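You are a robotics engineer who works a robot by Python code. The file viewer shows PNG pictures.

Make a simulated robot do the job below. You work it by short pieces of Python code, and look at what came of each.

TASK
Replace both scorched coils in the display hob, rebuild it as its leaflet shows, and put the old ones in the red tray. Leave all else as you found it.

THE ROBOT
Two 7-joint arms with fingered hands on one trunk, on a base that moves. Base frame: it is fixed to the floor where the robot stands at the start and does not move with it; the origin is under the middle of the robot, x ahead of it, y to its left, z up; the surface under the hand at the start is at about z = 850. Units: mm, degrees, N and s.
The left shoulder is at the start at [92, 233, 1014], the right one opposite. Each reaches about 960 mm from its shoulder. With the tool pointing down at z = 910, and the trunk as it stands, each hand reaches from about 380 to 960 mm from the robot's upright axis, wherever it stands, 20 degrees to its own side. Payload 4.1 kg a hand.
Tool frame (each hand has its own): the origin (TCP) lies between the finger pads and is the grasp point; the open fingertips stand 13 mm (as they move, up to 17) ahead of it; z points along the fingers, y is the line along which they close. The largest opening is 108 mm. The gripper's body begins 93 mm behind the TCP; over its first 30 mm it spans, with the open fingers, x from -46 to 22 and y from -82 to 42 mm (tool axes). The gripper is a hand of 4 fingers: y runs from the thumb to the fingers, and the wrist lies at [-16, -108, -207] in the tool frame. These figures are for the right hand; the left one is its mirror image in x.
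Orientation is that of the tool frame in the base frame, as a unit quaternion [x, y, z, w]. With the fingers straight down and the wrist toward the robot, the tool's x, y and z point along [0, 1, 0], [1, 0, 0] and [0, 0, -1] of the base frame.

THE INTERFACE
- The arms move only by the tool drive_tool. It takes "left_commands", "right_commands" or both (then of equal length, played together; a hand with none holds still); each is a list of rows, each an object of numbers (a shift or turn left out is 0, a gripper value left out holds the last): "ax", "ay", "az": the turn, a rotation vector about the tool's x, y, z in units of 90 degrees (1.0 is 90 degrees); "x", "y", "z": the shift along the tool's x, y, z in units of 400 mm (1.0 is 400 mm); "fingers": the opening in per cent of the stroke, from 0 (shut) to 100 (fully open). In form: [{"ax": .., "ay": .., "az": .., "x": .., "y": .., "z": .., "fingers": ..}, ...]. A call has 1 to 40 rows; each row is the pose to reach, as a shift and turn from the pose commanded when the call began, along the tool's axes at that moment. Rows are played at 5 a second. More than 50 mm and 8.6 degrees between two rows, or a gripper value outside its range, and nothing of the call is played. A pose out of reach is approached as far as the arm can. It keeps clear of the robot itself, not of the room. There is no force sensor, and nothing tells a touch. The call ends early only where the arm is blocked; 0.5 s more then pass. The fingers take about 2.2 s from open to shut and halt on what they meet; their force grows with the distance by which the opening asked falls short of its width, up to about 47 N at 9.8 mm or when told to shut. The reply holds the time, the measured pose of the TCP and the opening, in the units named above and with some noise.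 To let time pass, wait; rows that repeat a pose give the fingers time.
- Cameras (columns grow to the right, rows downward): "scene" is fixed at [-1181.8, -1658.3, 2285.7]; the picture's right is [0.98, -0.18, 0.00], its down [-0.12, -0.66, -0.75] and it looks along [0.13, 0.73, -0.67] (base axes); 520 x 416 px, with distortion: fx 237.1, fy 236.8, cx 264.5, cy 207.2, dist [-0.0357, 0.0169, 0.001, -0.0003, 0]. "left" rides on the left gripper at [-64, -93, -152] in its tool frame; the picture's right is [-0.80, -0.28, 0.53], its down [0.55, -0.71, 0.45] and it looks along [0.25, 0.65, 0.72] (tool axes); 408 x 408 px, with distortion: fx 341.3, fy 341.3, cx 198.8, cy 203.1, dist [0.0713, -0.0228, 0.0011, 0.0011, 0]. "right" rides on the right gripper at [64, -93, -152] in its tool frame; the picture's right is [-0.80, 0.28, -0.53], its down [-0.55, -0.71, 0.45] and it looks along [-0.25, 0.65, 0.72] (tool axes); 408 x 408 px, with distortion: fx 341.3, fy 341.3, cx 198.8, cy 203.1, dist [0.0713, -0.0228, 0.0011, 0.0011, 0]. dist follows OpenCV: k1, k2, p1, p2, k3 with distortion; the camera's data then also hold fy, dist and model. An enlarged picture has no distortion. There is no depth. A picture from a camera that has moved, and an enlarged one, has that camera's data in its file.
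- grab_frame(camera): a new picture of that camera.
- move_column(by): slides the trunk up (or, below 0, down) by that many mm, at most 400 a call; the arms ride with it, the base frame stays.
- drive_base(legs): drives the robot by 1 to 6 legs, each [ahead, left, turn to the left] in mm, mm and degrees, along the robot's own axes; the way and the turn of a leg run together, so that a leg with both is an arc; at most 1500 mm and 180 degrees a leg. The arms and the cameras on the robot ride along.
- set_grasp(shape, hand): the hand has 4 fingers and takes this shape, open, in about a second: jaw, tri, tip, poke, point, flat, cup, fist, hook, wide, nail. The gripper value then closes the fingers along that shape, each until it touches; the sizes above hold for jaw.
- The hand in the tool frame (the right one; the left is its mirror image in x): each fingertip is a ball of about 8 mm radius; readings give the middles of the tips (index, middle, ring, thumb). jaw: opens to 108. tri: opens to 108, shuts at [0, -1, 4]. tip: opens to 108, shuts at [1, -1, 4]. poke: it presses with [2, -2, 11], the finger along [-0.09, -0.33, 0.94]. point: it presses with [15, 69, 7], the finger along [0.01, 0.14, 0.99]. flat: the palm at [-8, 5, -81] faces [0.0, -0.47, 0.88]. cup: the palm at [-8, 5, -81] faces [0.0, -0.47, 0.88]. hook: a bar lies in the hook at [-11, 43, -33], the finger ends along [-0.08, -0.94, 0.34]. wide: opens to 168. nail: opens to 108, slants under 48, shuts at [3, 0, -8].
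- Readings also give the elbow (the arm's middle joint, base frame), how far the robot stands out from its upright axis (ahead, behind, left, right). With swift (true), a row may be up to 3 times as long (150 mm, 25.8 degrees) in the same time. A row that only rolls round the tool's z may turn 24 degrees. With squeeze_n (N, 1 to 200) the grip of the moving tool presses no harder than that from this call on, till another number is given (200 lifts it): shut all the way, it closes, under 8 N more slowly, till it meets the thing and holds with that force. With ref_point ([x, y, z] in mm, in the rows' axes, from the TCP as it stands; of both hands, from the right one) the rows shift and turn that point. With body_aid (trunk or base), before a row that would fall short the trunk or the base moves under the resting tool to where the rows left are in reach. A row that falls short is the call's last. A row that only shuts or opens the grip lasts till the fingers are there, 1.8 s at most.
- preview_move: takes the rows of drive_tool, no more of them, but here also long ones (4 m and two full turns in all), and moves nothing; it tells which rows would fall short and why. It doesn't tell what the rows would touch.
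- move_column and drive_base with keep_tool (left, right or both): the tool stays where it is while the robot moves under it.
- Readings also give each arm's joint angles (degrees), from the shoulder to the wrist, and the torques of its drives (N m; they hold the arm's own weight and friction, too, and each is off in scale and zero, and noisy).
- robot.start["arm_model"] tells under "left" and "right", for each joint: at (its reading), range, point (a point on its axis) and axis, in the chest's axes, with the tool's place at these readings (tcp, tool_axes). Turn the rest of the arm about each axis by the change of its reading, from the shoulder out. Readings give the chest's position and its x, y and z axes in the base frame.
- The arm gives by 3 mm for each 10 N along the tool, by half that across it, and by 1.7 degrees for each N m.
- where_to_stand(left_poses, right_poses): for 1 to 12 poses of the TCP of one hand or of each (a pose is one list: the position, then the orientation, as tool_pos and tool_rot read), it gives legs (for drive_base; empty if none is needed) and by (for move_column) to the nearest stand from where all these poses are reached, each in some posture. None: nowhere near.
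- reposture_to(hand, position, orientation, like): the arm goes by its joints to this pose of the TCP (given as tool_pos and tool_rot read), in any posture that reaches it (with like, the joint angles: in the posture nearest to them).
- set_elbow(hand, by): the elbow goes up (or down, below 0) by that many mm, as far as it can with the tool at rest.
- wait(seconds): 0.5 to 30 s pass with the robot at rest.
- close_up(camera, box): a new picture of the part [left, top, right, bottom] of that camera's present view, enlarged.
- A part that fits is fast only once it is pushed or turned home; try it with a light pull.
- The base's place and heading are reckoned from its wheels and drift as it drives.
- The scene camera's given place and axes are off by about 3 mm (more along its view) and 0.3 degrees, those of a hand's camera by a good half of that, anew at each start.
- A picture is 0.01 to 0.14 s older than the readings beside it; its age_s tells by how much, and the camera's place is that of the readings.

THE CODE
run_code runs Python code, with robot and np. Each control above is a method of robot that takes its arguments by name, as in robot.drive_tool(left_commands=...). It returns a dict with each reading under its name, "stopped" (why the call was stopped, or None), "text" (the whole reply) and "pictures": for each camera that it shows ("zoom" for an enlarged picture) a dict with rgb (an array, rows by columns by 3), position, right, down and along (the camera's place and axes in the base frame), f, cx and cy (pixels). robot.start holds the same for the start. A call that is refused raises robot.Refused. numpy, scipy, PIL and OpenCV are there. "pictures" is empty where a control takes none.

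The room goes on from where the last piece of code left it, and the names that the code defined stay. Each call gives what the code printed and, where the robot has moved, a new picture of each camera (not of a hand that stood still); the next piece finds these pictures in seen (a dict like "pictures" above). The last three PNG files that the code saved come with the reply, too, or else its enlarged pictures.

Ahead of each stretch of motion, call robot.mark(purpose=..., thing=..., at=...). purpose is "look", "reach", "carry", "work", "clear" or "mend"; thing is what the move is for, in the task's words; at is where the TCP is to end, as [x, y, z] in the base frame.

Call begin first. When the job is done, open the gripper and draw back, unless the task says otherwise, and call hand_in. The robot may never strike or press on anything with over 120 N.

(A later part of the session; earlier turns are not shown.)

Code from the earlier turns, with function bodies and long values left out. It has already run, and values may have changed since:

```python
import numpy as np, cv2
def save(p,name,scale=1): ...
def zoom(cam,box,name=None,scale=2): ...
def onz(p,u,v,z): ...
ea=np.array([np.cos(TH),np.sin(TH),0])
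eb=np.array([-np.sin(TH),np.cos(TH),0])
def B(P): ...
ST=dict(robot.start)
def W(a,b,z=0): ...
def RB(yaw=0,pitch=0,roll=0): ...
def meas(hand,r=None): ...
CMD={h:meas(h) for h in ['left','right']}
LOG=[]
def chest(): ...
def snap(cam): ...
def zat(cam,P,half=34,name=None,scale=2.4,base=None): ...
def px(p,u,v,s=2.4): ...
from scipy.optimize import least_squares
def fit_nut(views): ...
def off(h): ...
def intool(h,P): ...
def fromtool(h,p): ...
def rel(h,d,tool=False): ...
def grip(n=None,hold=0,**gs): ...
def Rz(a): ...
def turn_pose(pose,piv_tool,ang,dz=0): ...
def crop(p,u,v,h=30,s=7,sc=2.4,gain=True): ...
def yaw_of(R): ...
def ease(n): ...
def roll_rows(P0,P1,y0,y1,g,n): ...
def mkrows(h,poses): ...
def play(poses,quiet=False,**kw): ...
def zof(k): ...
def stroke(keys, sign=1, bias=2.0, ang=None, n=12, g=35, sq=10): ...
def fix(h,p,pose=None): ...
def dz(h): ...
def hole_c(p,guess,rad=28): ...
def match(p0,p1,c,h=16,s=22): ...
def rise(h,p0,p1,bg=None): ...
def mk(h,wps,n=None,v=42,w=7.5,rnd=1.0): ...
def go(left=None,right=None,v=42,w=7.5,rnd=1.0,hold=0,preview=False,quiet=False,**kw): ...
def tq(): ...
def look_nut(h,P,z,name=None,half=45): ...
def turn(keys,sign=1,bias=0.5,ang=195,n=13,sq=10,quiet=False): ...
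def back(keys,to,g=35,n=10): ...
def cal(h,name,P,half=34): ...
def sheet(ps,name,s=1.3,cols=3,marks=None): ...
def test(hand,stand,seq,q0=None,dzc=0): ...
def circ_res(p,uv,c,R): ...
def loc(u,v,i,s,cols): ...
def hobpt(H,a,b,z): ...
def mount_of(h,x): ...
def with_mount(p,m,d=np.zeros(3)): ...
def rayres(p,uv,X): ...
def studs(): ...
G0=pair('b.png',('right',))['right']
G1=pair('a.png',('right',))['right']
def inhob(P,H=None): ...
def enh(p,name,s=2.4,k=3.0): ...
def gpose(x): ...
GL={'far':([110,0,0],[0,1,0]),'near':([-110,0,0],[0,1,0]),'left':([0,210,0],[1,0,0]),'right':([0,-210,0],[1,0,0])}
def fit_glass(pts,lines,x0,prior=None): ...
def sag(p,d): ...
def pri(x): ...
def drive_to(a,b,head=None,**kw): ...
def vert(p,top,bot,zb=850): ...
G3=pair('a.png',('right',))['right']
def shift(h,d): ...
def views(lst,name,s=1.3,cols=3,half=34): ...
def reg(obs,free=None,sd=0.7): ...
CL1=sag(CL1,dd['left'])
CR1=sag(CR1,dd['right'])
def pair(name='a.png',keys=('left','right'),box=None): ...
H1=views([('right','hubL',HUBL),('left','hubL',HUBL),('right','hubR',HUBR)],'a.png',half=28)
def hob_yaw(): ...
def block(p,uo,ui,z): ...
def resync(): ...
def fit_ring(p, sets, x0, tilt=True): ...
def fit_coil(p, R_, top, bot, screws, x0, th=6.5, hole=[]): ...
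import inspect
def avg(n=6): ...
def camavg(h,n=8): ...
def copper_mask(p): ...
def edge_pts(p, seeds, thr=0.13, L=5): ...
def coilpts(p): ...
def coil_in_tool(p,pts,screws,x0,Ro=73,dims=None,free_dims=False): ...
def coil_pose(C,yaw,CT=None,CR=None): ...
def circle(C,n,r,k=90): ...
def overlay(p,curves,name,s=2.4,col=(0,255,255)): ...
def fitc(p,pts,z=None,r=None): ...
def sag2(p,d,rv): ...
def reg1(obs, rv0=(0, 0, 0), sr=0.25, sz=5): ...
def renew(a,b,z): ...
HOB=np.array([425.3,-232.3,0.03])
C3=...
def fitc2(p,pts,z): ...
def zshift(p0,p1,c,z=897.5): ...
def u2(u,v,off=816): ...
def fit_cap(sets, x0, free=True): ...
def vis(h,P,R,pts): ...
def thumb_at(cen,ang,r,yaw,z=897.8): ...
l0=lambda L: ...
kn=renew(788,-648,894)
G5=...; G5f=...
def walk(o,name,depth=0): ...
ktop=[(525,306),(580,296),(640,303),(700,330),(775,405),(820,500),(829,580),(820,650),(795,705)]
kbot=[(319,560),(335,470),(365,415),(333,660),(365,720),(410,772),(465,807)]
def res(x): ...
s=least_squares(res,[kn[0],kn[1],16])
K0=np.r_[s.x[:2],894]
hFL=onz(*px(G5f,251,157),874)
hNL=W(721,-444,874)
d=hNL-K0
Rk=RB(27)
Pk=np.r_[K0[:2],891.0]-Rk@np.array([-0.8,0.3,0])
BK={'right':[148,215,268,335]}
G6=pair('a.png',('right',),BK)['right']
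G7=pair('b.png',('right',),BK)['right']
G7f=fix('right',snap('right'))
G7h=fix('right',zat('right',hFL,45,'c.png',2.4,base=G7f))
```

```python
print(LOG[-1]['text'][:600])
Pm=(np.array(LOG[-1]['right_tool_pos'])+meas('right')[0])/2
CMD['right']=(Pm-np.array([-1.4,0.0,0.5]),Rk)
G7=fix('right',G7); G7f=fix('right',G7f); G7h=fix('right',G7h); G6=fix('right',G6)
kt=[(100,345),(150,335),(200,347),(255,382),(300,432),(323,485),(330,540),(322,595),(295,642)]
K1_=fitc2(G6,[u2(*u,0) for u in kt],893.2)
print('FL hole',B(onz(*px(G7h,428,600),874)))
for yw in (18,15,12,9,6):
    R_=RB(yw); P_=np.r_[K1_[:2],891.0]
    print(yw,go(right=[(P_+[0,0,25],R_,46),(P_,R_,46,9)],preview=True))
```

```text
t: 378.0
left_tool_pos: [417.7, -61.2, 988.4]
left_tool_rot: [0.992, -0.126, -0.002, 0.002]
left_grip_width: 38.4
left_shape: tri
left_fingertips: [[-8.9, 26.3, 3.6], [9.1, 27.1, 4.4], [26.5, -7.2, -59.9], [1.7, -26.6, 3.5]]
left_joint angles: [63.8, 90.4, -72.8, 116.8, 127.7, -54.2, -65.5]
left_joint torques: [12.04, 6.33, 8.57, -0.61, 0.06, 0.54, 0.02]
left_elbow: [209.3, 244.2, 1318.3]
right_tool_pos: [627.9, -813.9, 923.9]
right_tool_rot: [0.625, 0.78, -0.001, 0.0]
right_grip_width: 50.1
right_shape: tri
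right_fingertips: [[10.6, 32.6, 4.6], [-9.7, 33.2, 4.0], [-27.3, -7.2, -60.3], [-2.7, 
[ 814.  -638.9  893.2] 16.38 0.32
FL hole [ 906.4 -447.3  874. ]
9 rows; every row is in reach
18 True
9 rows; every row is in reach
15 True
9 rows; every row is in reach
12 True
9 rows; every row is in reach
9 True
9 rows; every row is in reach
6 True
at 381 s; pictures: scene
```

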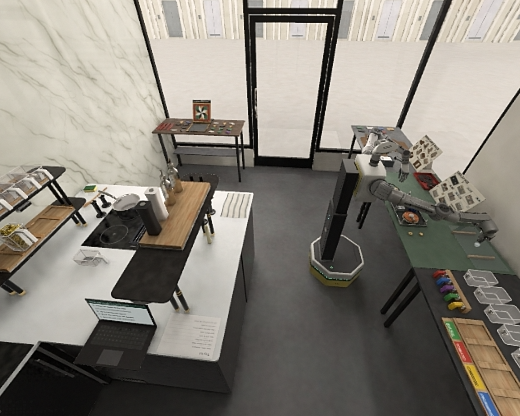

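```python
_play0=play
def play(poses,quiet=False,**kw):
    r=_play0(poses,quiet=quiet,**kw)
    for h in poses:
        if np.linalg.norm(meas(h)[0]-CMD[h][0])>13 or 'short' in r['text']: print(r['text'][-700:]); raise RuntimeError('fell short '+h)
    return r
Rk=RB(15); Pk=np.r_[K1_[:2],891.0]-Rk@np.array([-0.8,0.3,0])
wr=[(Pk+[0,0,24],Rk,47,1.9),(Pk,Rk,47,7)]
if go(right=wr,preview=True):
    go(right=wr); print(ST['right_fingertips'])
    G6=pair('a.png',('right',),BK)['right']
```

```text
11 rows; every row is in reach
right B [ 810.6 -636.6  893.7] meas-cmd [-2.48  2.25  2.7 ] rot [0.08 0.24 0.19] w 48.3 q [68, 34, -62, 35, 81, -43, -4]
[[8.7, 33.2, 4.9], [-8.2, 32.5, 4.0], [-26.6, -6.7, -59.7], [-3.2, -32.7, 3.4]]
at 384 s; pictures: scene, right, a.png
```

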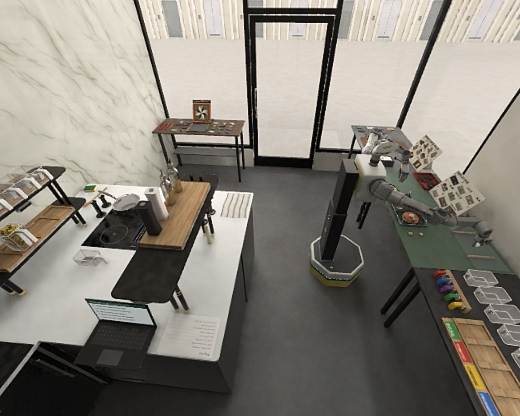

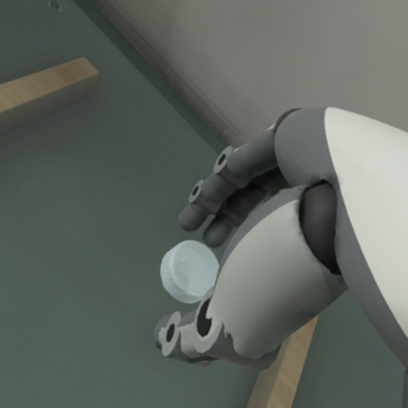

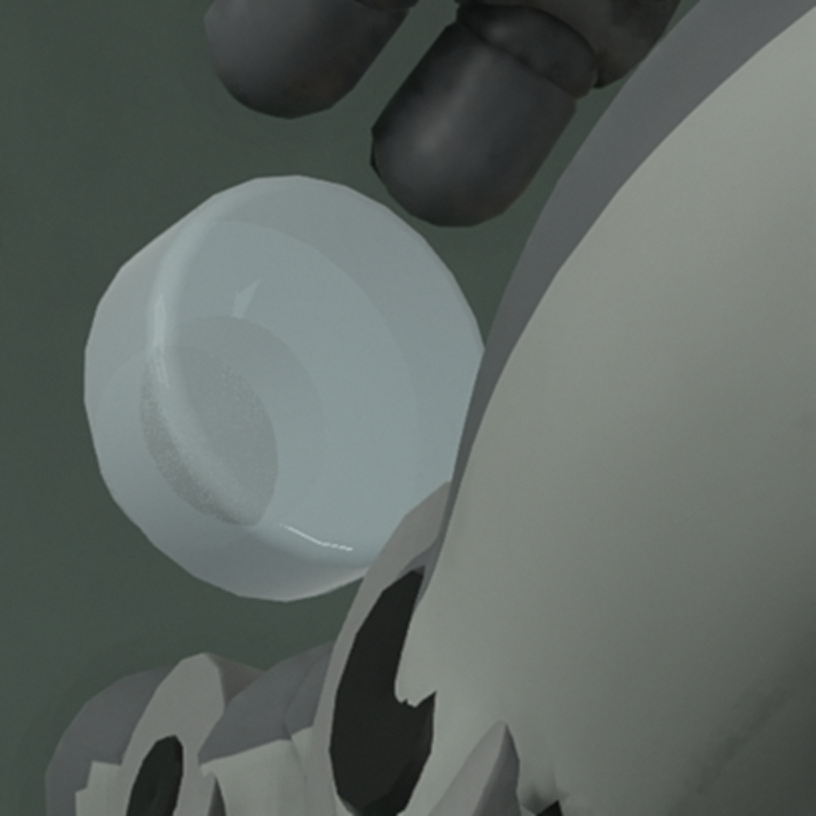

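```python
def knob_in_tool(p,top,bot,f=u2):
    P,R=p['pose']
    def res(x): return [np.linalg.norm((onz(p,*f(*u,0),x[2]+d_)[:2]-x[:2]))-16.42 for L_,d_ in ((top,-0.8),(bot,-11.2)) for u in L_]
    s=least_squares(res,np.r_[P[:2],P[2]+3]); print('knob top',B(s.x),'in tool',(R.T@(s.x-P)).round(2),s.fun.round(1)); return s.x
Kn=knob_in_tool(G6,[(250,182),(295,175),(345,186),(400,217),(450,277),(480,340)],[(84,370),(97,310),(120,268),(100,470),(140,530),(190,575),(240,596),(290,601)])
```

```text
knob top [ 816.  -639.9  892.8] in tool [-2.32  1.96 -1.8 ] [-0.3  0.   0.1  0.2 -0.1 -0.1 -0.  -0.1  0.   0.2 -0.   0.1 -0.1 -0.1]
at 384 s; pictures: none, as the robot has not moved
```

```python
Pk=rel('right',[-1.6,1.6,1.6],tool=True)
play({'right':[(Pk,Rk,40)]},quiet=True)
grip(n=35,hold=3,right=0)
G7=pair('a.png',('right',),BK)['right']; G7f=fix('right',snap('right'))
G7h=fix('right',zoom('right',[10,0,100,90])); enh(G7h,'c.png'); tq()
```

```text
right B [ 812.6 -638.   892.1] meas-cmd [-2.49  2.04  2.7 ] rot [0.24 0.24 0.51] w 20.2 q [69, 33, -62, 32, 82, -43, -6]
  tips [[8.3, 20.0, 4.8], [-15.4, 12.7, 2.5], [-27.3, -6.4, -68.0], [-1.1, -20.0, 2.2]]
left [11.83, 7.59, 8.04, -0.34, -0.05, 0.55, -0.1]
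right [28.74, 9.75, 4.94, 1.03, -0.75, 0.86, 0.24]
at 387 s; pictures: scene, right, a.png, c.png
```

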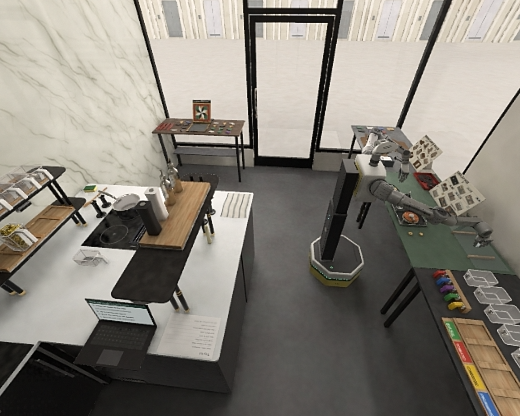

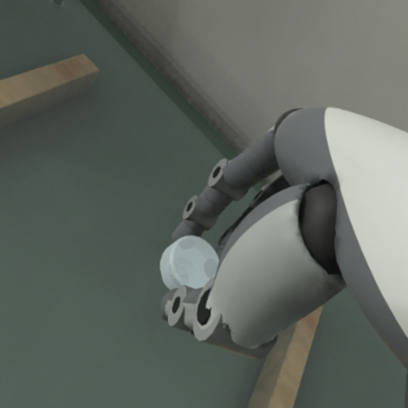

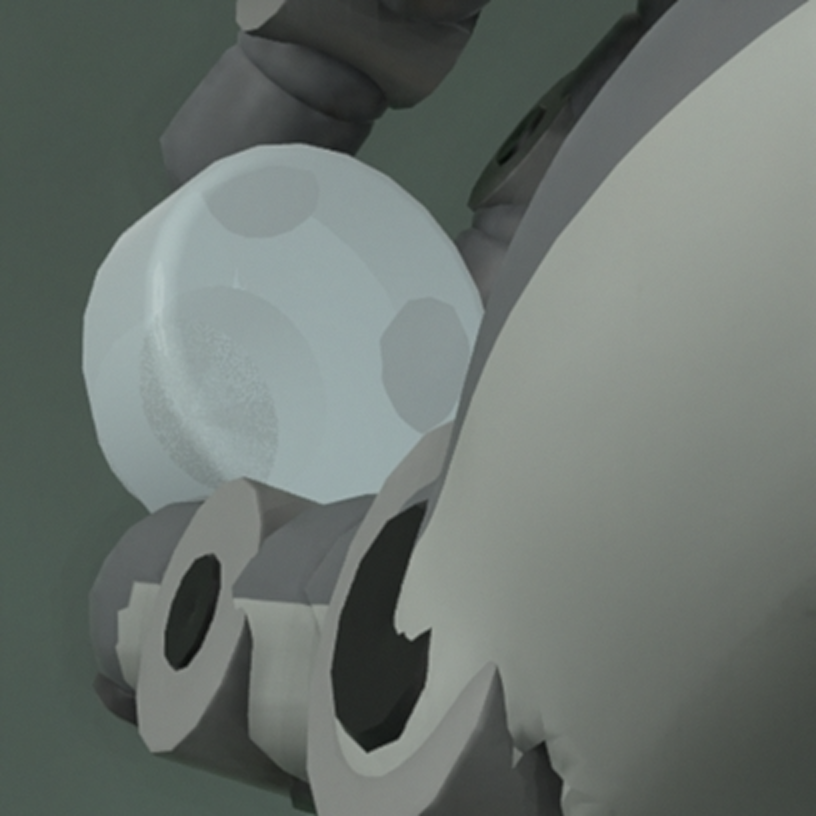

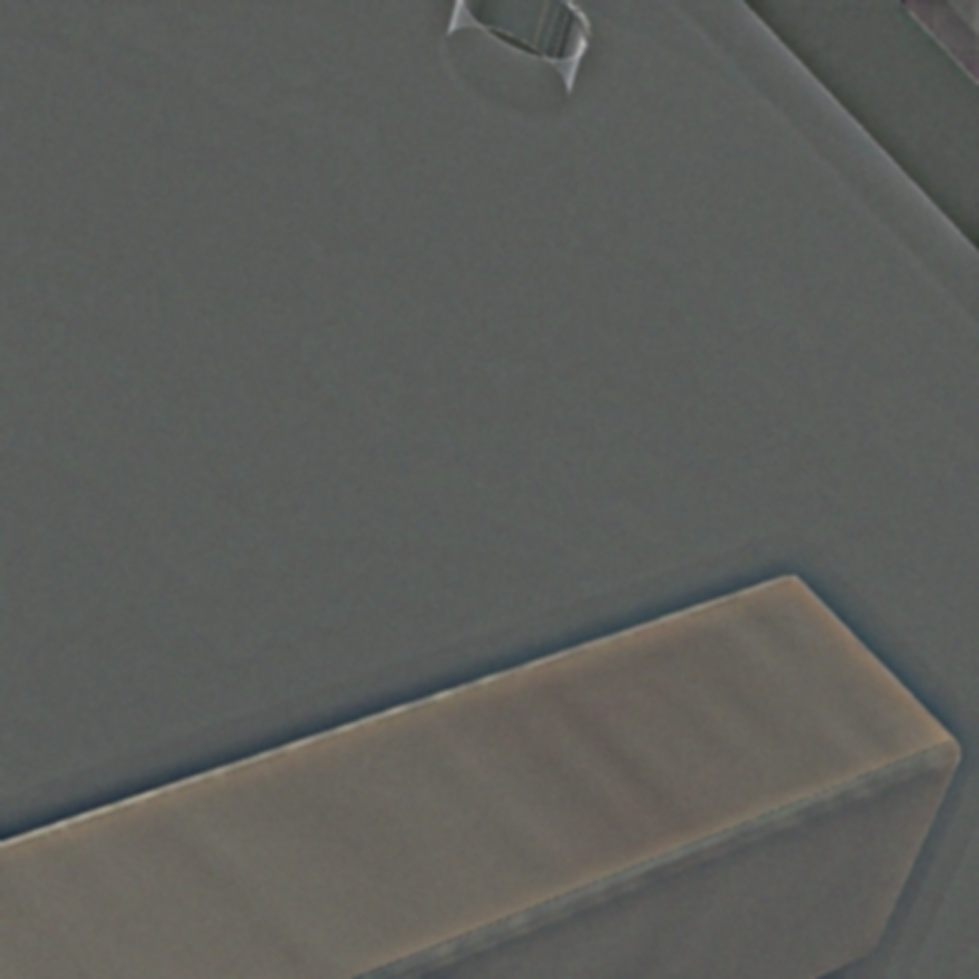

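```python
Kn=knob_in_tool(G7,[(245,148),(290,143),(345,155),(400,186),(450,245),(480,310)],[(83,345),(96,275),(118,237),(98,440),(135,498)])
robot.mark(purpose='carry',thing='glass',at=[float(v) for v in hobpt(HOB,0,0,927)])
go(right=[(Pk+[0,0,8],Rk,None,3),(Pk+[0,0,20],Rk,None,6)]); print(ST['right_fingertips']); tq()
G8=pair('a.png',('right',),BK)['right']; G8f=fix('right',snap('right'))
G8h=fix('right',zoom('right',[10,0,100,90])); enh(G8h,'c.png')
zat('scene',K0,35,'sc.png',2)
```

```text
knob top [ 818.1 -638.9  893.9] in tool [-0.27  2.69 -4.49] [-0.   0.   0.1  0.2 -0.1 -0.2 -0.2 -0.1 -0.   0.2  0.1]
right B [ 813.4 -638.   911.9] meas-cmd [-1.69  1.84  2.5 ] rot [0.   0.   0.02] w 5.2 q [68, 36, -63, 39, 79, -44, 0]
[[13.6, 25.1, 6.6], [-10.2, -6.2, -1.8], [-27.1, -4.8, -71.1], [1.4, -10.6, 1.8]]
left [11.83, 7.99, 8.71, -0.69, 0.02, 0.5, -0.02]
right [31.72, 11.81, 6.5, 0.68, -1.26, 1.33, 0.23]
at 389 s; pictures: scene, right, a.png, c.png, sc.png
```

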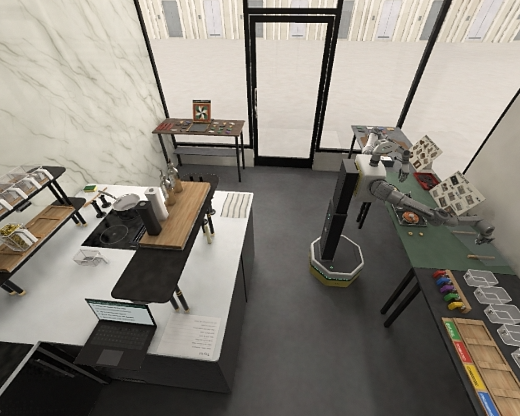

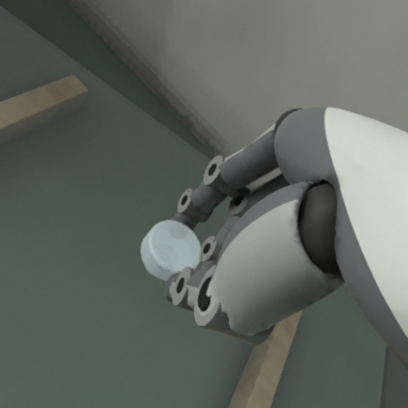

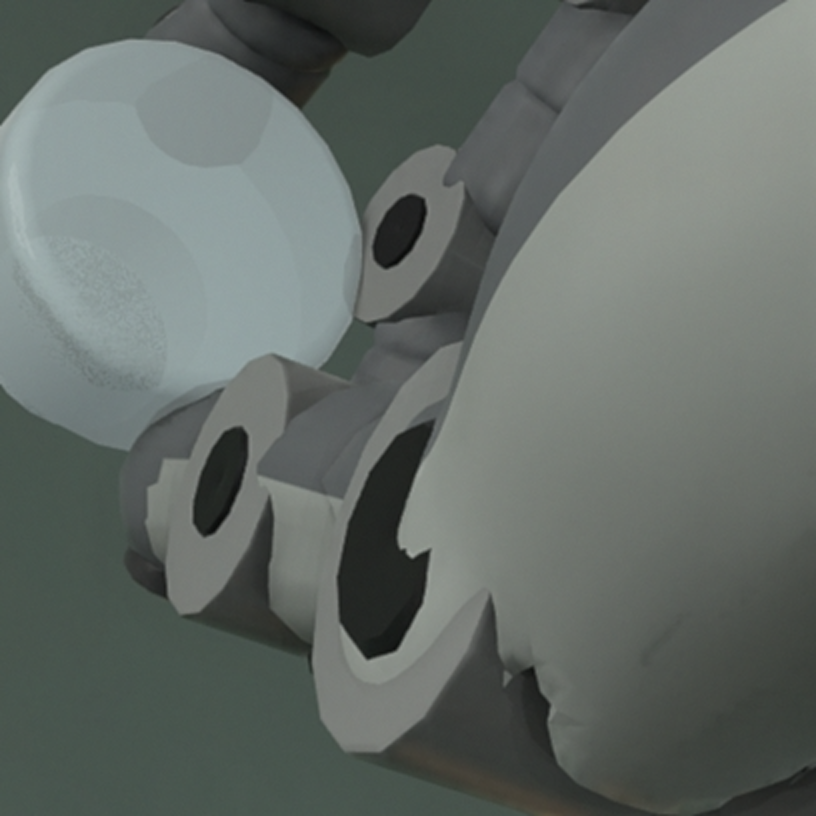

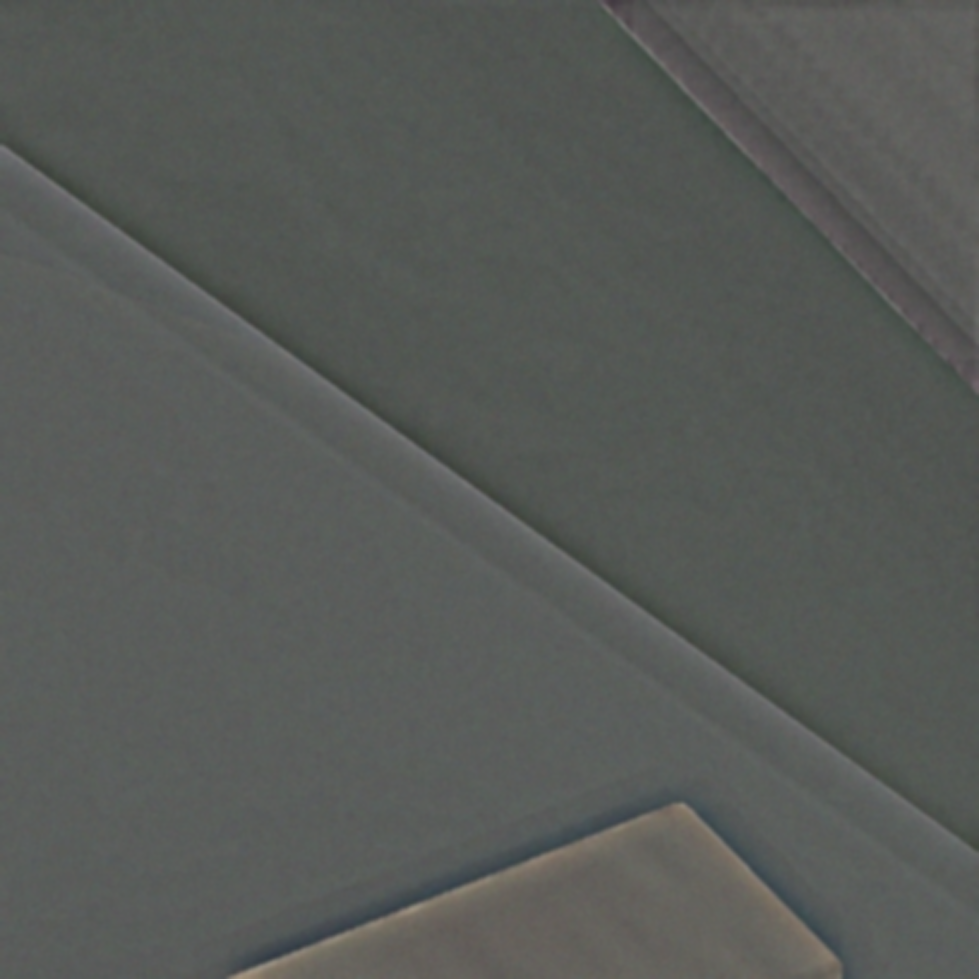

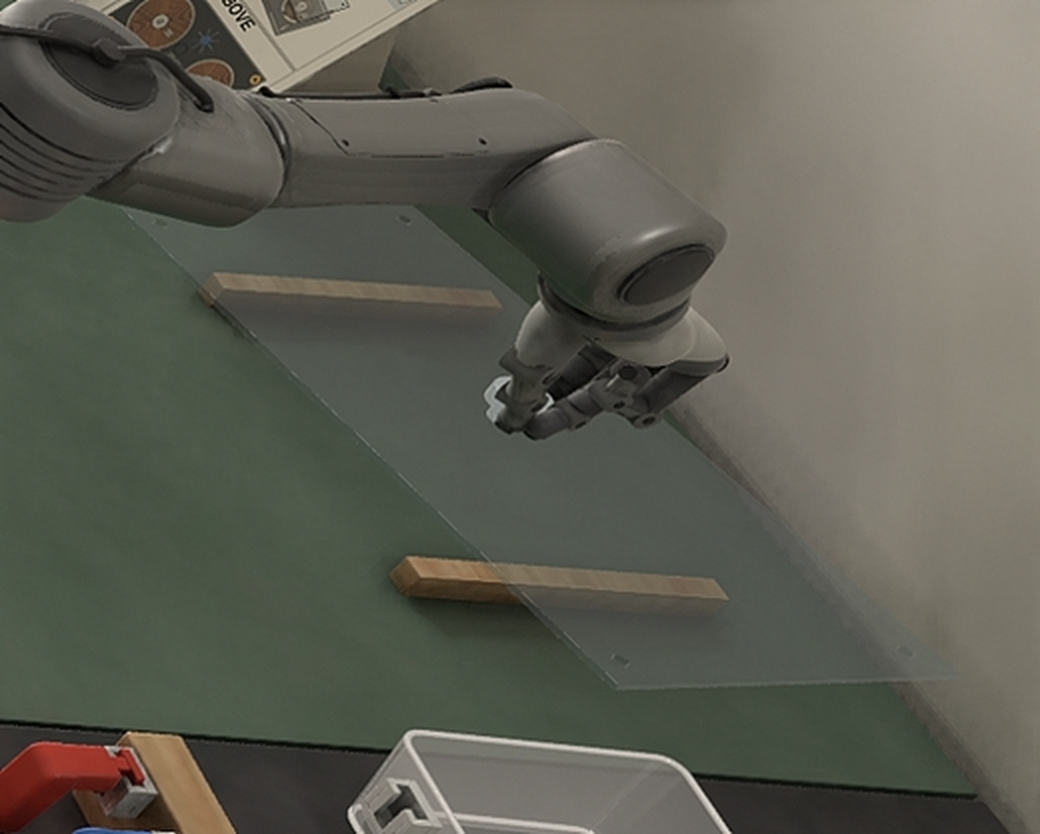

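```python
robot.mark(purpose='mend',thing='glass',at=[float(v) for v in Pk])
go(right=[(Pk+[0,0,0],Rk,None,5)]); print(ST['right_fingertips']); tq()
G9=pair('a.png',('right',),{'right':[120,200,240,320]})['right']; G9f=fix('right',snap('right')); enh(G9f,'c.png',k=2)
SC9=zat('scene',K0,40,'sc.png',2)
```

```text
right B [ 813.2 -638.   896.3] meas-cmd [-1.89  1.84  6.9 ] rot [ 0.16 -0.49  0.02] w 0.1 q [68, 34, -62, 34, 80, -43, -4]
[[13.1, 24.4, 7.1], [-11.0, -8.3, -1.8], [-27.1, -4.8, -71.1], [0.3, -10.7, 3.6]]
left [12.11, 6.4, 8.5, -0.46, -0.02, 0.48, -0.04]
right [25.56, 8.99, 3.76, 1.12, -0.65, 0.18, -0.02]
at 390 s; pictures: scene, right, a.png, c.png, sc.png
```

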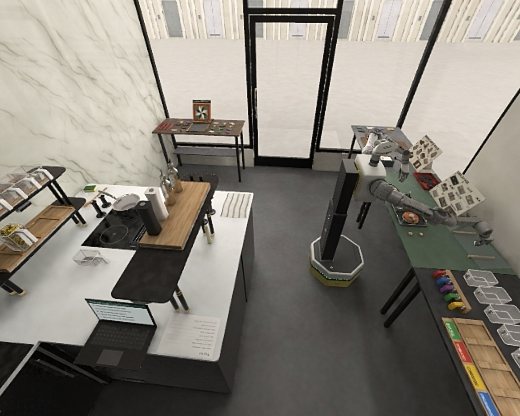

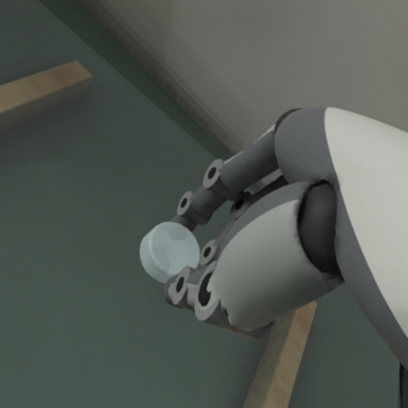

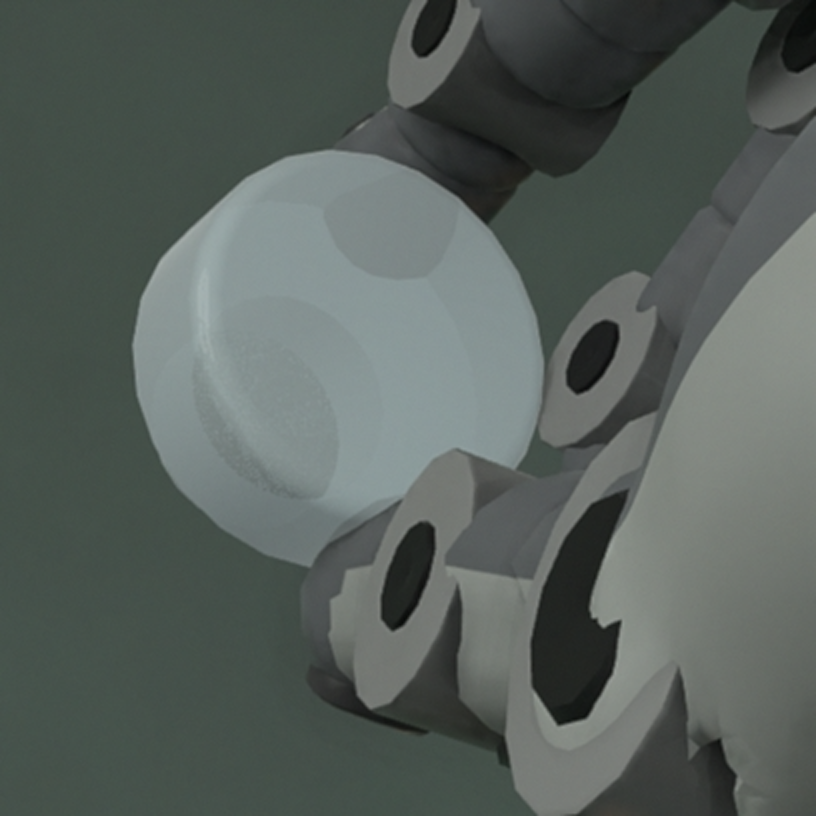

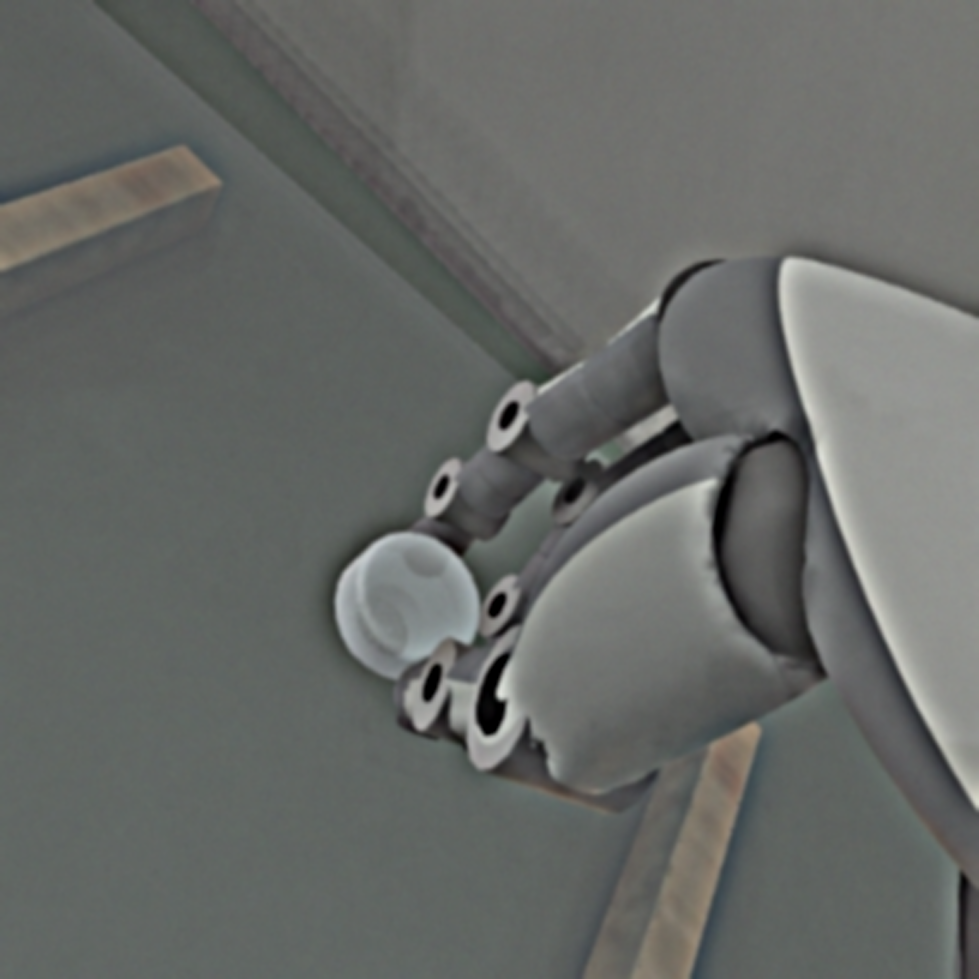

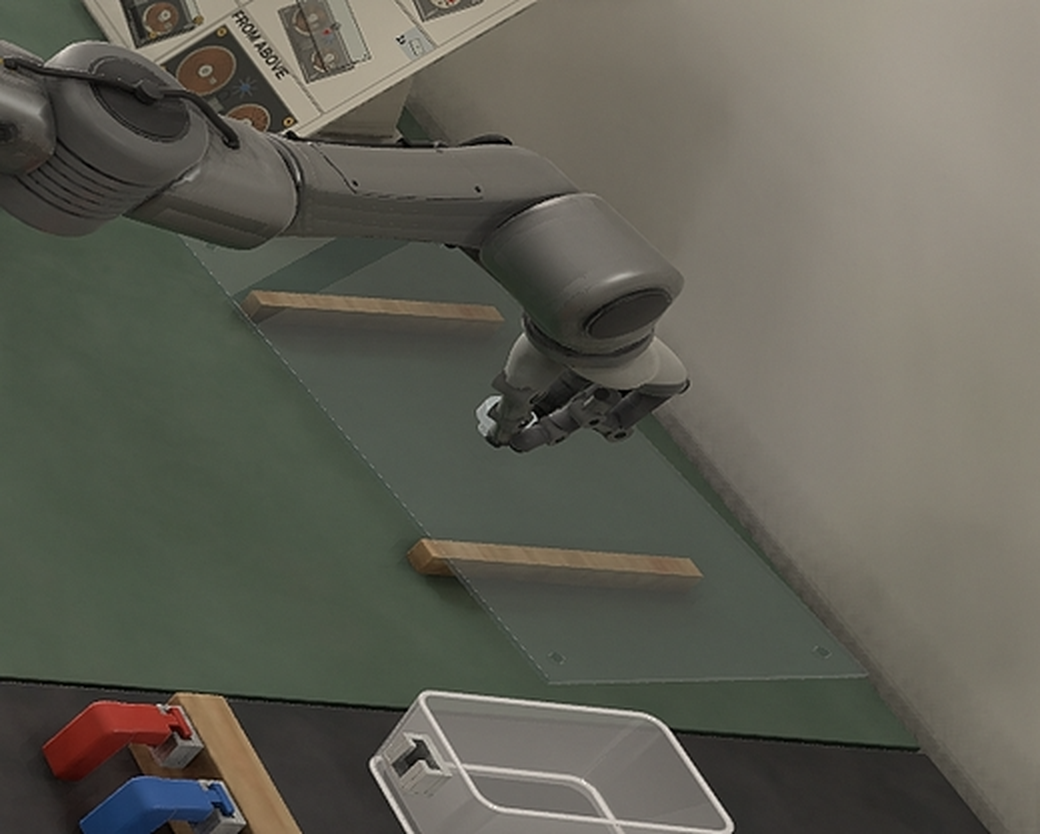

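```python
go(right=[(Pk+[0,0,3],Rk,None,3)],quiet=True)
grip(right=56)
for l in LOG:
    if 210<l['t']<230: print(l['t'],B(l['right_tool_pos']),l['right_fingertips'],l['right_grip_width'],l['right_joint torques'])
G10=pair('a.png',('right',),{'right':[120,200,240,320]})['right']; G10f=fix('right',snap('right')); 
SC10=zat('scene',K0,40,'sc.png',2)
sheet([G0,G1,G3],'v.png',1.3,3)
```

```text
right B [ 813.5 -638.4  893.4] meas-cmd [-1.69  1.44  1.  ] rot [ 0.08 -0.08  0.19] w 60.6 q [68, 33, -62, 33, 81, -43, -5]
  tips [[9.6, 38.1, 3.4], [-9.0, 38.2, 4.6], [-27.0, -7.3, -60.1], [-3.8, -39.2, 3.2]]
211.4 [ 417.2 -239.6  989.5] [[9.4, 38.2, 3.9], [-9.0, 38.1, 4.4], [-27.5, -8.1, -60.5], [-3.5, -38.9, 3.0]] 61.2 [20.68, 6.68, 7.33, -2.73, -1.23, -0.37, 0.11]
213.0 [ 415.3 -239.7  923.8] [[8.8, 32.1, 4.7], [-8.5, 30.4, 4.2], [-27.5, -8.3, -58.9], [-2.6, -32.2, 2.9]] 46.7 [20.77, 6.64, 7.09, -1.11, -1.22, -0.38, 0.04]
216.4 [ 415.6 -240.2  952.2] [[10.6, 15.2, 3.3], [-10.0, 15.9, 4.6], [-27.2, -4.7, -71.1], [0.5, -18.2, 2.2]] 17.6 [23.4, 7.53, 8.62, -2.94, -1.81, -0.62, 0.09]
218.4 [ 426.2 -329.3  982.2] [[8.9, 15.1, 3.7], [-11.0, 16.0, 3.4], [-27.2, -4.7, -71.1], [0.5, -18.2, 2.2]] 17.7 [22.91, 7.11, 8.73, -2.54, -1.73, -0.6, 0.16]
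225.3 [ 788.5 -649.2  924.4] [[8.5, 15.1, 2.8], [-11.0, 16.0, 3.4], [-27.2, -4.7, -71.1], [0.5, -18.2, 2.2]] 17.7 [32.08, 11.11, 6.74, -5.3, -1.4, 1.38, 0.13]
227.2 [ 788.5 -649.3  886.7] [[8.5, 15.1, 2.8], [-11.0, 16.0, 3.4], [-27.2, -4.7, -71.1], [0.5, -18.2, 2.2]] 17.7 [23.92, 8.45, 3.69, -3.16, -0.92, 0.66, 0.06]
229.3 [ 789.8 -648.   888.4] [[10.3, 34.9, 4.4], [-8.9, 37.8, 3.9], [-27.4, -8.2, -59.9], [-2.7, -35.3, 2.8]] 56.8 [25.64, 8.28, 4.05, -3.81, -0.94, 0.51, 0.03]
at 394 s; pictures: scene, right, a.png, sc.png, v.png
```

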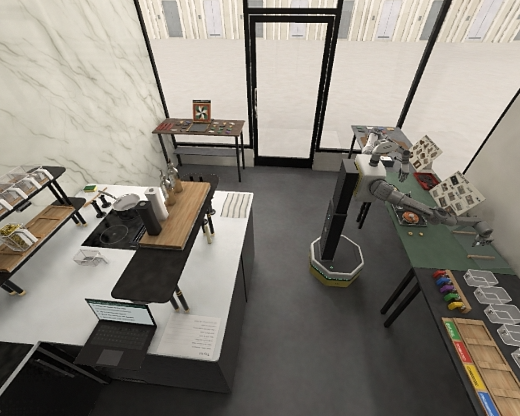

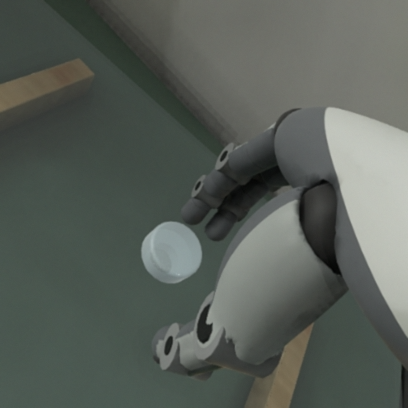

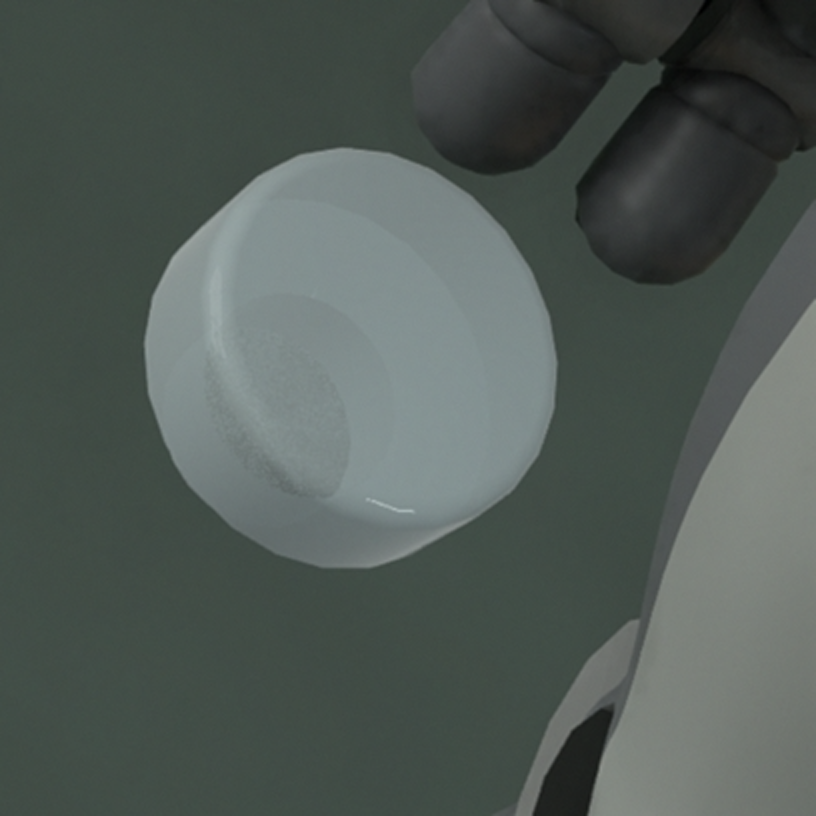

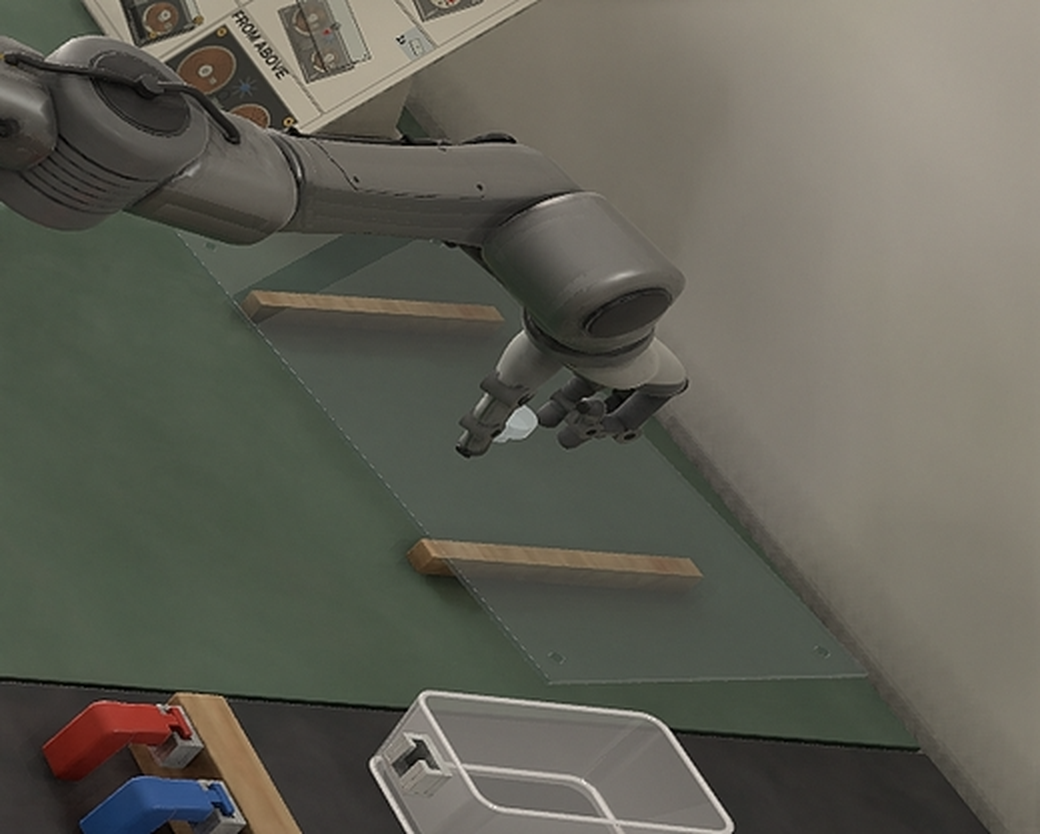

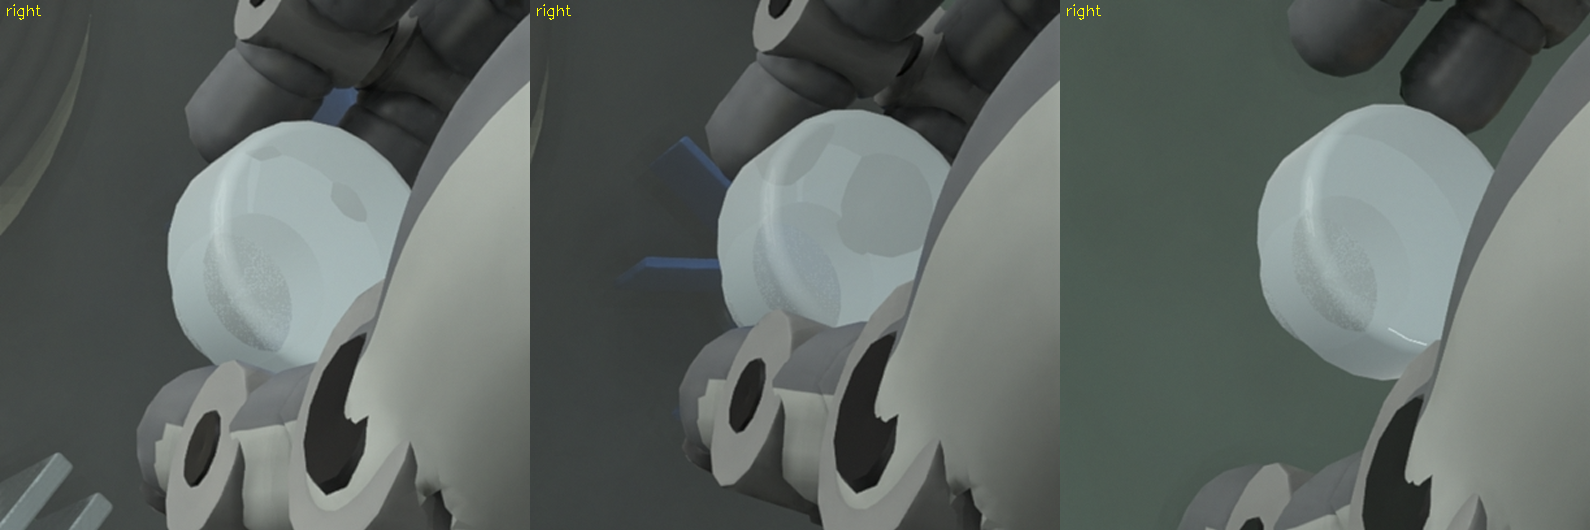

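```python
kt=[(300,158),(345,148),(390,156),(440,181),(500,232),(540,295),(557,365),(550,425),(515,488)]; kb=[(144,350),(152,300),(172,262),(150,405),(175,468),(225,522),(275,553),(325,567),(372,567)]
Kn=knob_in_tool(G10,kt,kb)
E1=fix('right',zoom('right',[20,0,220,200])); enh(E1,'c.png')
E2=fix('right',zoom('right',[300,300,408,408])); enh(E2,'d.png')
print(GL)
print('scene holes',B(onz(SC10,*px(SC10,556,658,2)[1:],874)),B(onz(SC10,*px(SC10,822,651,2)[1:],874)),B(onz(SC10,*px(SC10,211,245,2)[1:],874)))
```

```text
knob top [ 819.4 -626.3  892.5] in tool [11.6   7.05 -0.08] [-0.2  0.2  0.  -0.2 -0.1  0.2  0.2  0.  -0.1  0.   0.  -0.1  0.1  0.3 -0.  -0.1 -0.2 -0.1]
{'far': ([110, 0, 0], [0, 1, 0]), 'near': ([-110, 0, 0], [0, 1, 0]), 'left': ([0, 210, 0], [1, 0, 0]), 'right': ([0, -210, 0], [1, 0, 0])}
scene holes [ 730.9 -837.3  874. ] [ 915.8 -818.3  874. ] [ 695.5 -451.6  874. ]
at 394 s; pictures: c.png, d.png
```

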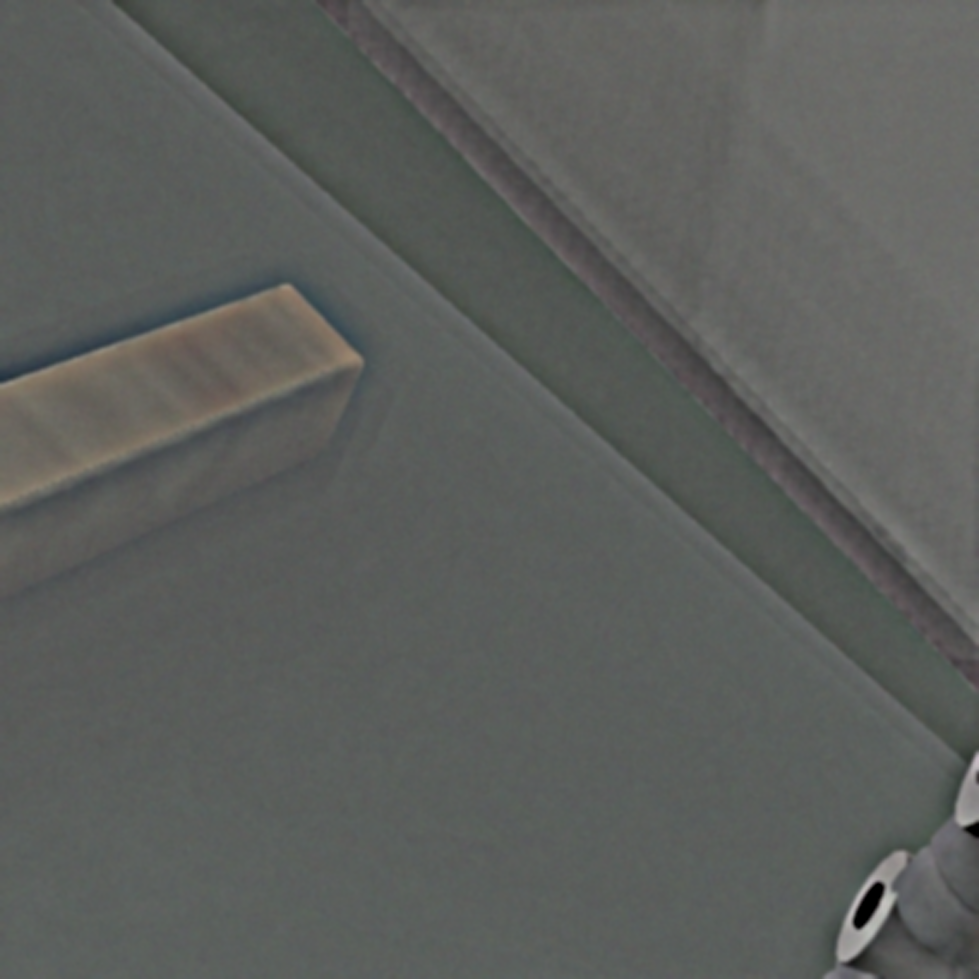

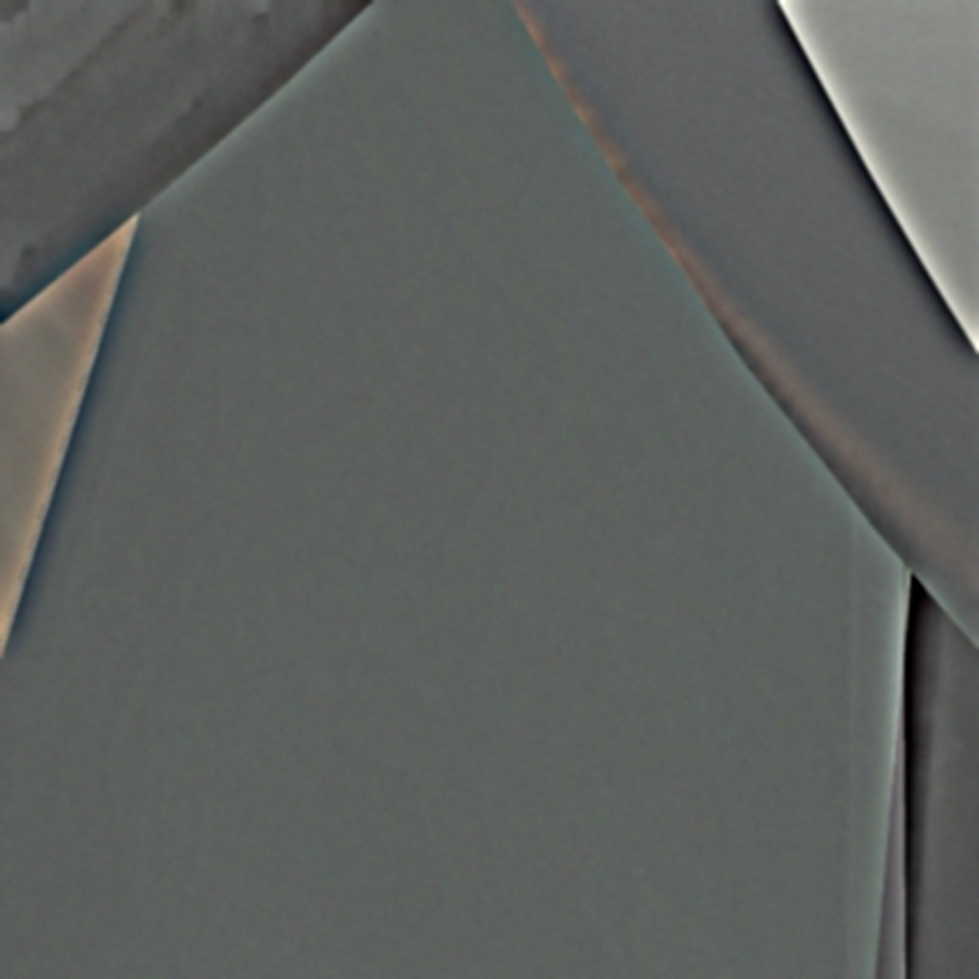

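```python
zg=Kn[2]-20
e=[onz(*px(E1,*u),zg) for u in ((113,0),(500,352),(965,765))]; d=e[0]-e[2]; gy=np.degrees(np.arctan2(d@eb,d@ea))-90
nrm=W(np.cos(np.radians(gy)),np.sin(np.radians(gy)),0); print('glass yaw',gy,[round(float((x_-Kn)@nrm),1) for x_ in e])
print('far right corner',B(Kn+110*nrm-210*np.cross([0,0,1],nrm)),'bench edge',[B(onz(*px(E1,*u),848.5)) for u in ((318,0),(978,690))],'wall',[B(onz(*px(E1,*u),848.5)) for u in ((358,0),(978,655))])
for yw in (20,17,14):
    R_=RB(yw); P_=np.r_[Kn[:2],zg+13.8]-R_@np.array([-1.0,0.5,0])
    print(yw,B(P_),go(right=[(P_,R_,46,5)],preview=True))
```

```text
glass yaw 6.4056190712799435 [106.8, 105.9, 106.8]
far right corner [ 952.1 -822.7  892.5] bench edge [array([ 974.2, -424.8,  848.5]), array([ 973.4, -600. ,  848.5])] wall [array([ 983.2, -426.5,  848.5]), array([ 981.2, -595.1,  848.5])]
6 rows; right hand would fall short: row 4, 5, 6 (row 4: the arm is stretched; short by 3.0 mm and 1.0 degrees; the last pose is in reach with the trunk moved by -50.0 mm; with body_aid the robot looks for a place from which the rows are in reach)
right fingertips at the last pose, as now bent (base frame): [[671.0, -793.0, 885.0], [673.0, -812.0, 885.0], [629.0, -834.0, 949.0], [596.0, -814.0, 886.0]]
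20 [ 818.6 -625.6  886.3] False
6 rows; every row is in reach
17 [ 818.6 -625.5  886.3] True
6 rows; every row is in reach
14 [ 818.7 -625.5  886.3] True
at 394 s; pictures: scene
```

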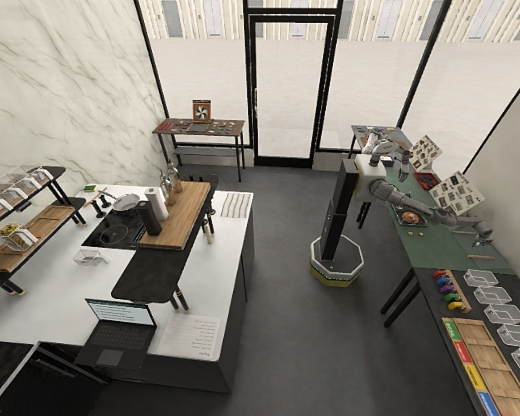

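```python
e5=[onz(*px(G5f,*u),874) for u in ((264,117),(490,425))]; print([B(x_) for x_ in e5],B(K0))
Rk=RB(15); Pk=np.r_[Kn[:2]+W(0.3,0,0)[:2],885.9]-Rk@np.array([-1.0,0.5,0])
go(right=[(Pk+[0,0,5],Rk,50,6),(Pk,Rk,42,4)])
G11=pair('a.png',('right',),BK)['right']; tq()
```

```text
[array([ 923.8, -429.1,  874. ]), array([ 924.5, -579. ,  874. ])] [ 813.7 -638.8  894. ]
right B [ 817.7 -623.9  887. ] meas-cmd [-0.77  1.88  1.1 ] rot [ 0.   -0.16  0.19] w 46.2 q [69, 30, -61, 28, 81, -42, -7]
left [11.91, 6.53, 9.64, 0.36, 0.01, 0.45, -0.01]
right [27.07, 8.69, 3.45, 0.63, -0.91, 0.6, 0.16]
at 395 s; pictures: scene, right, a.png
```

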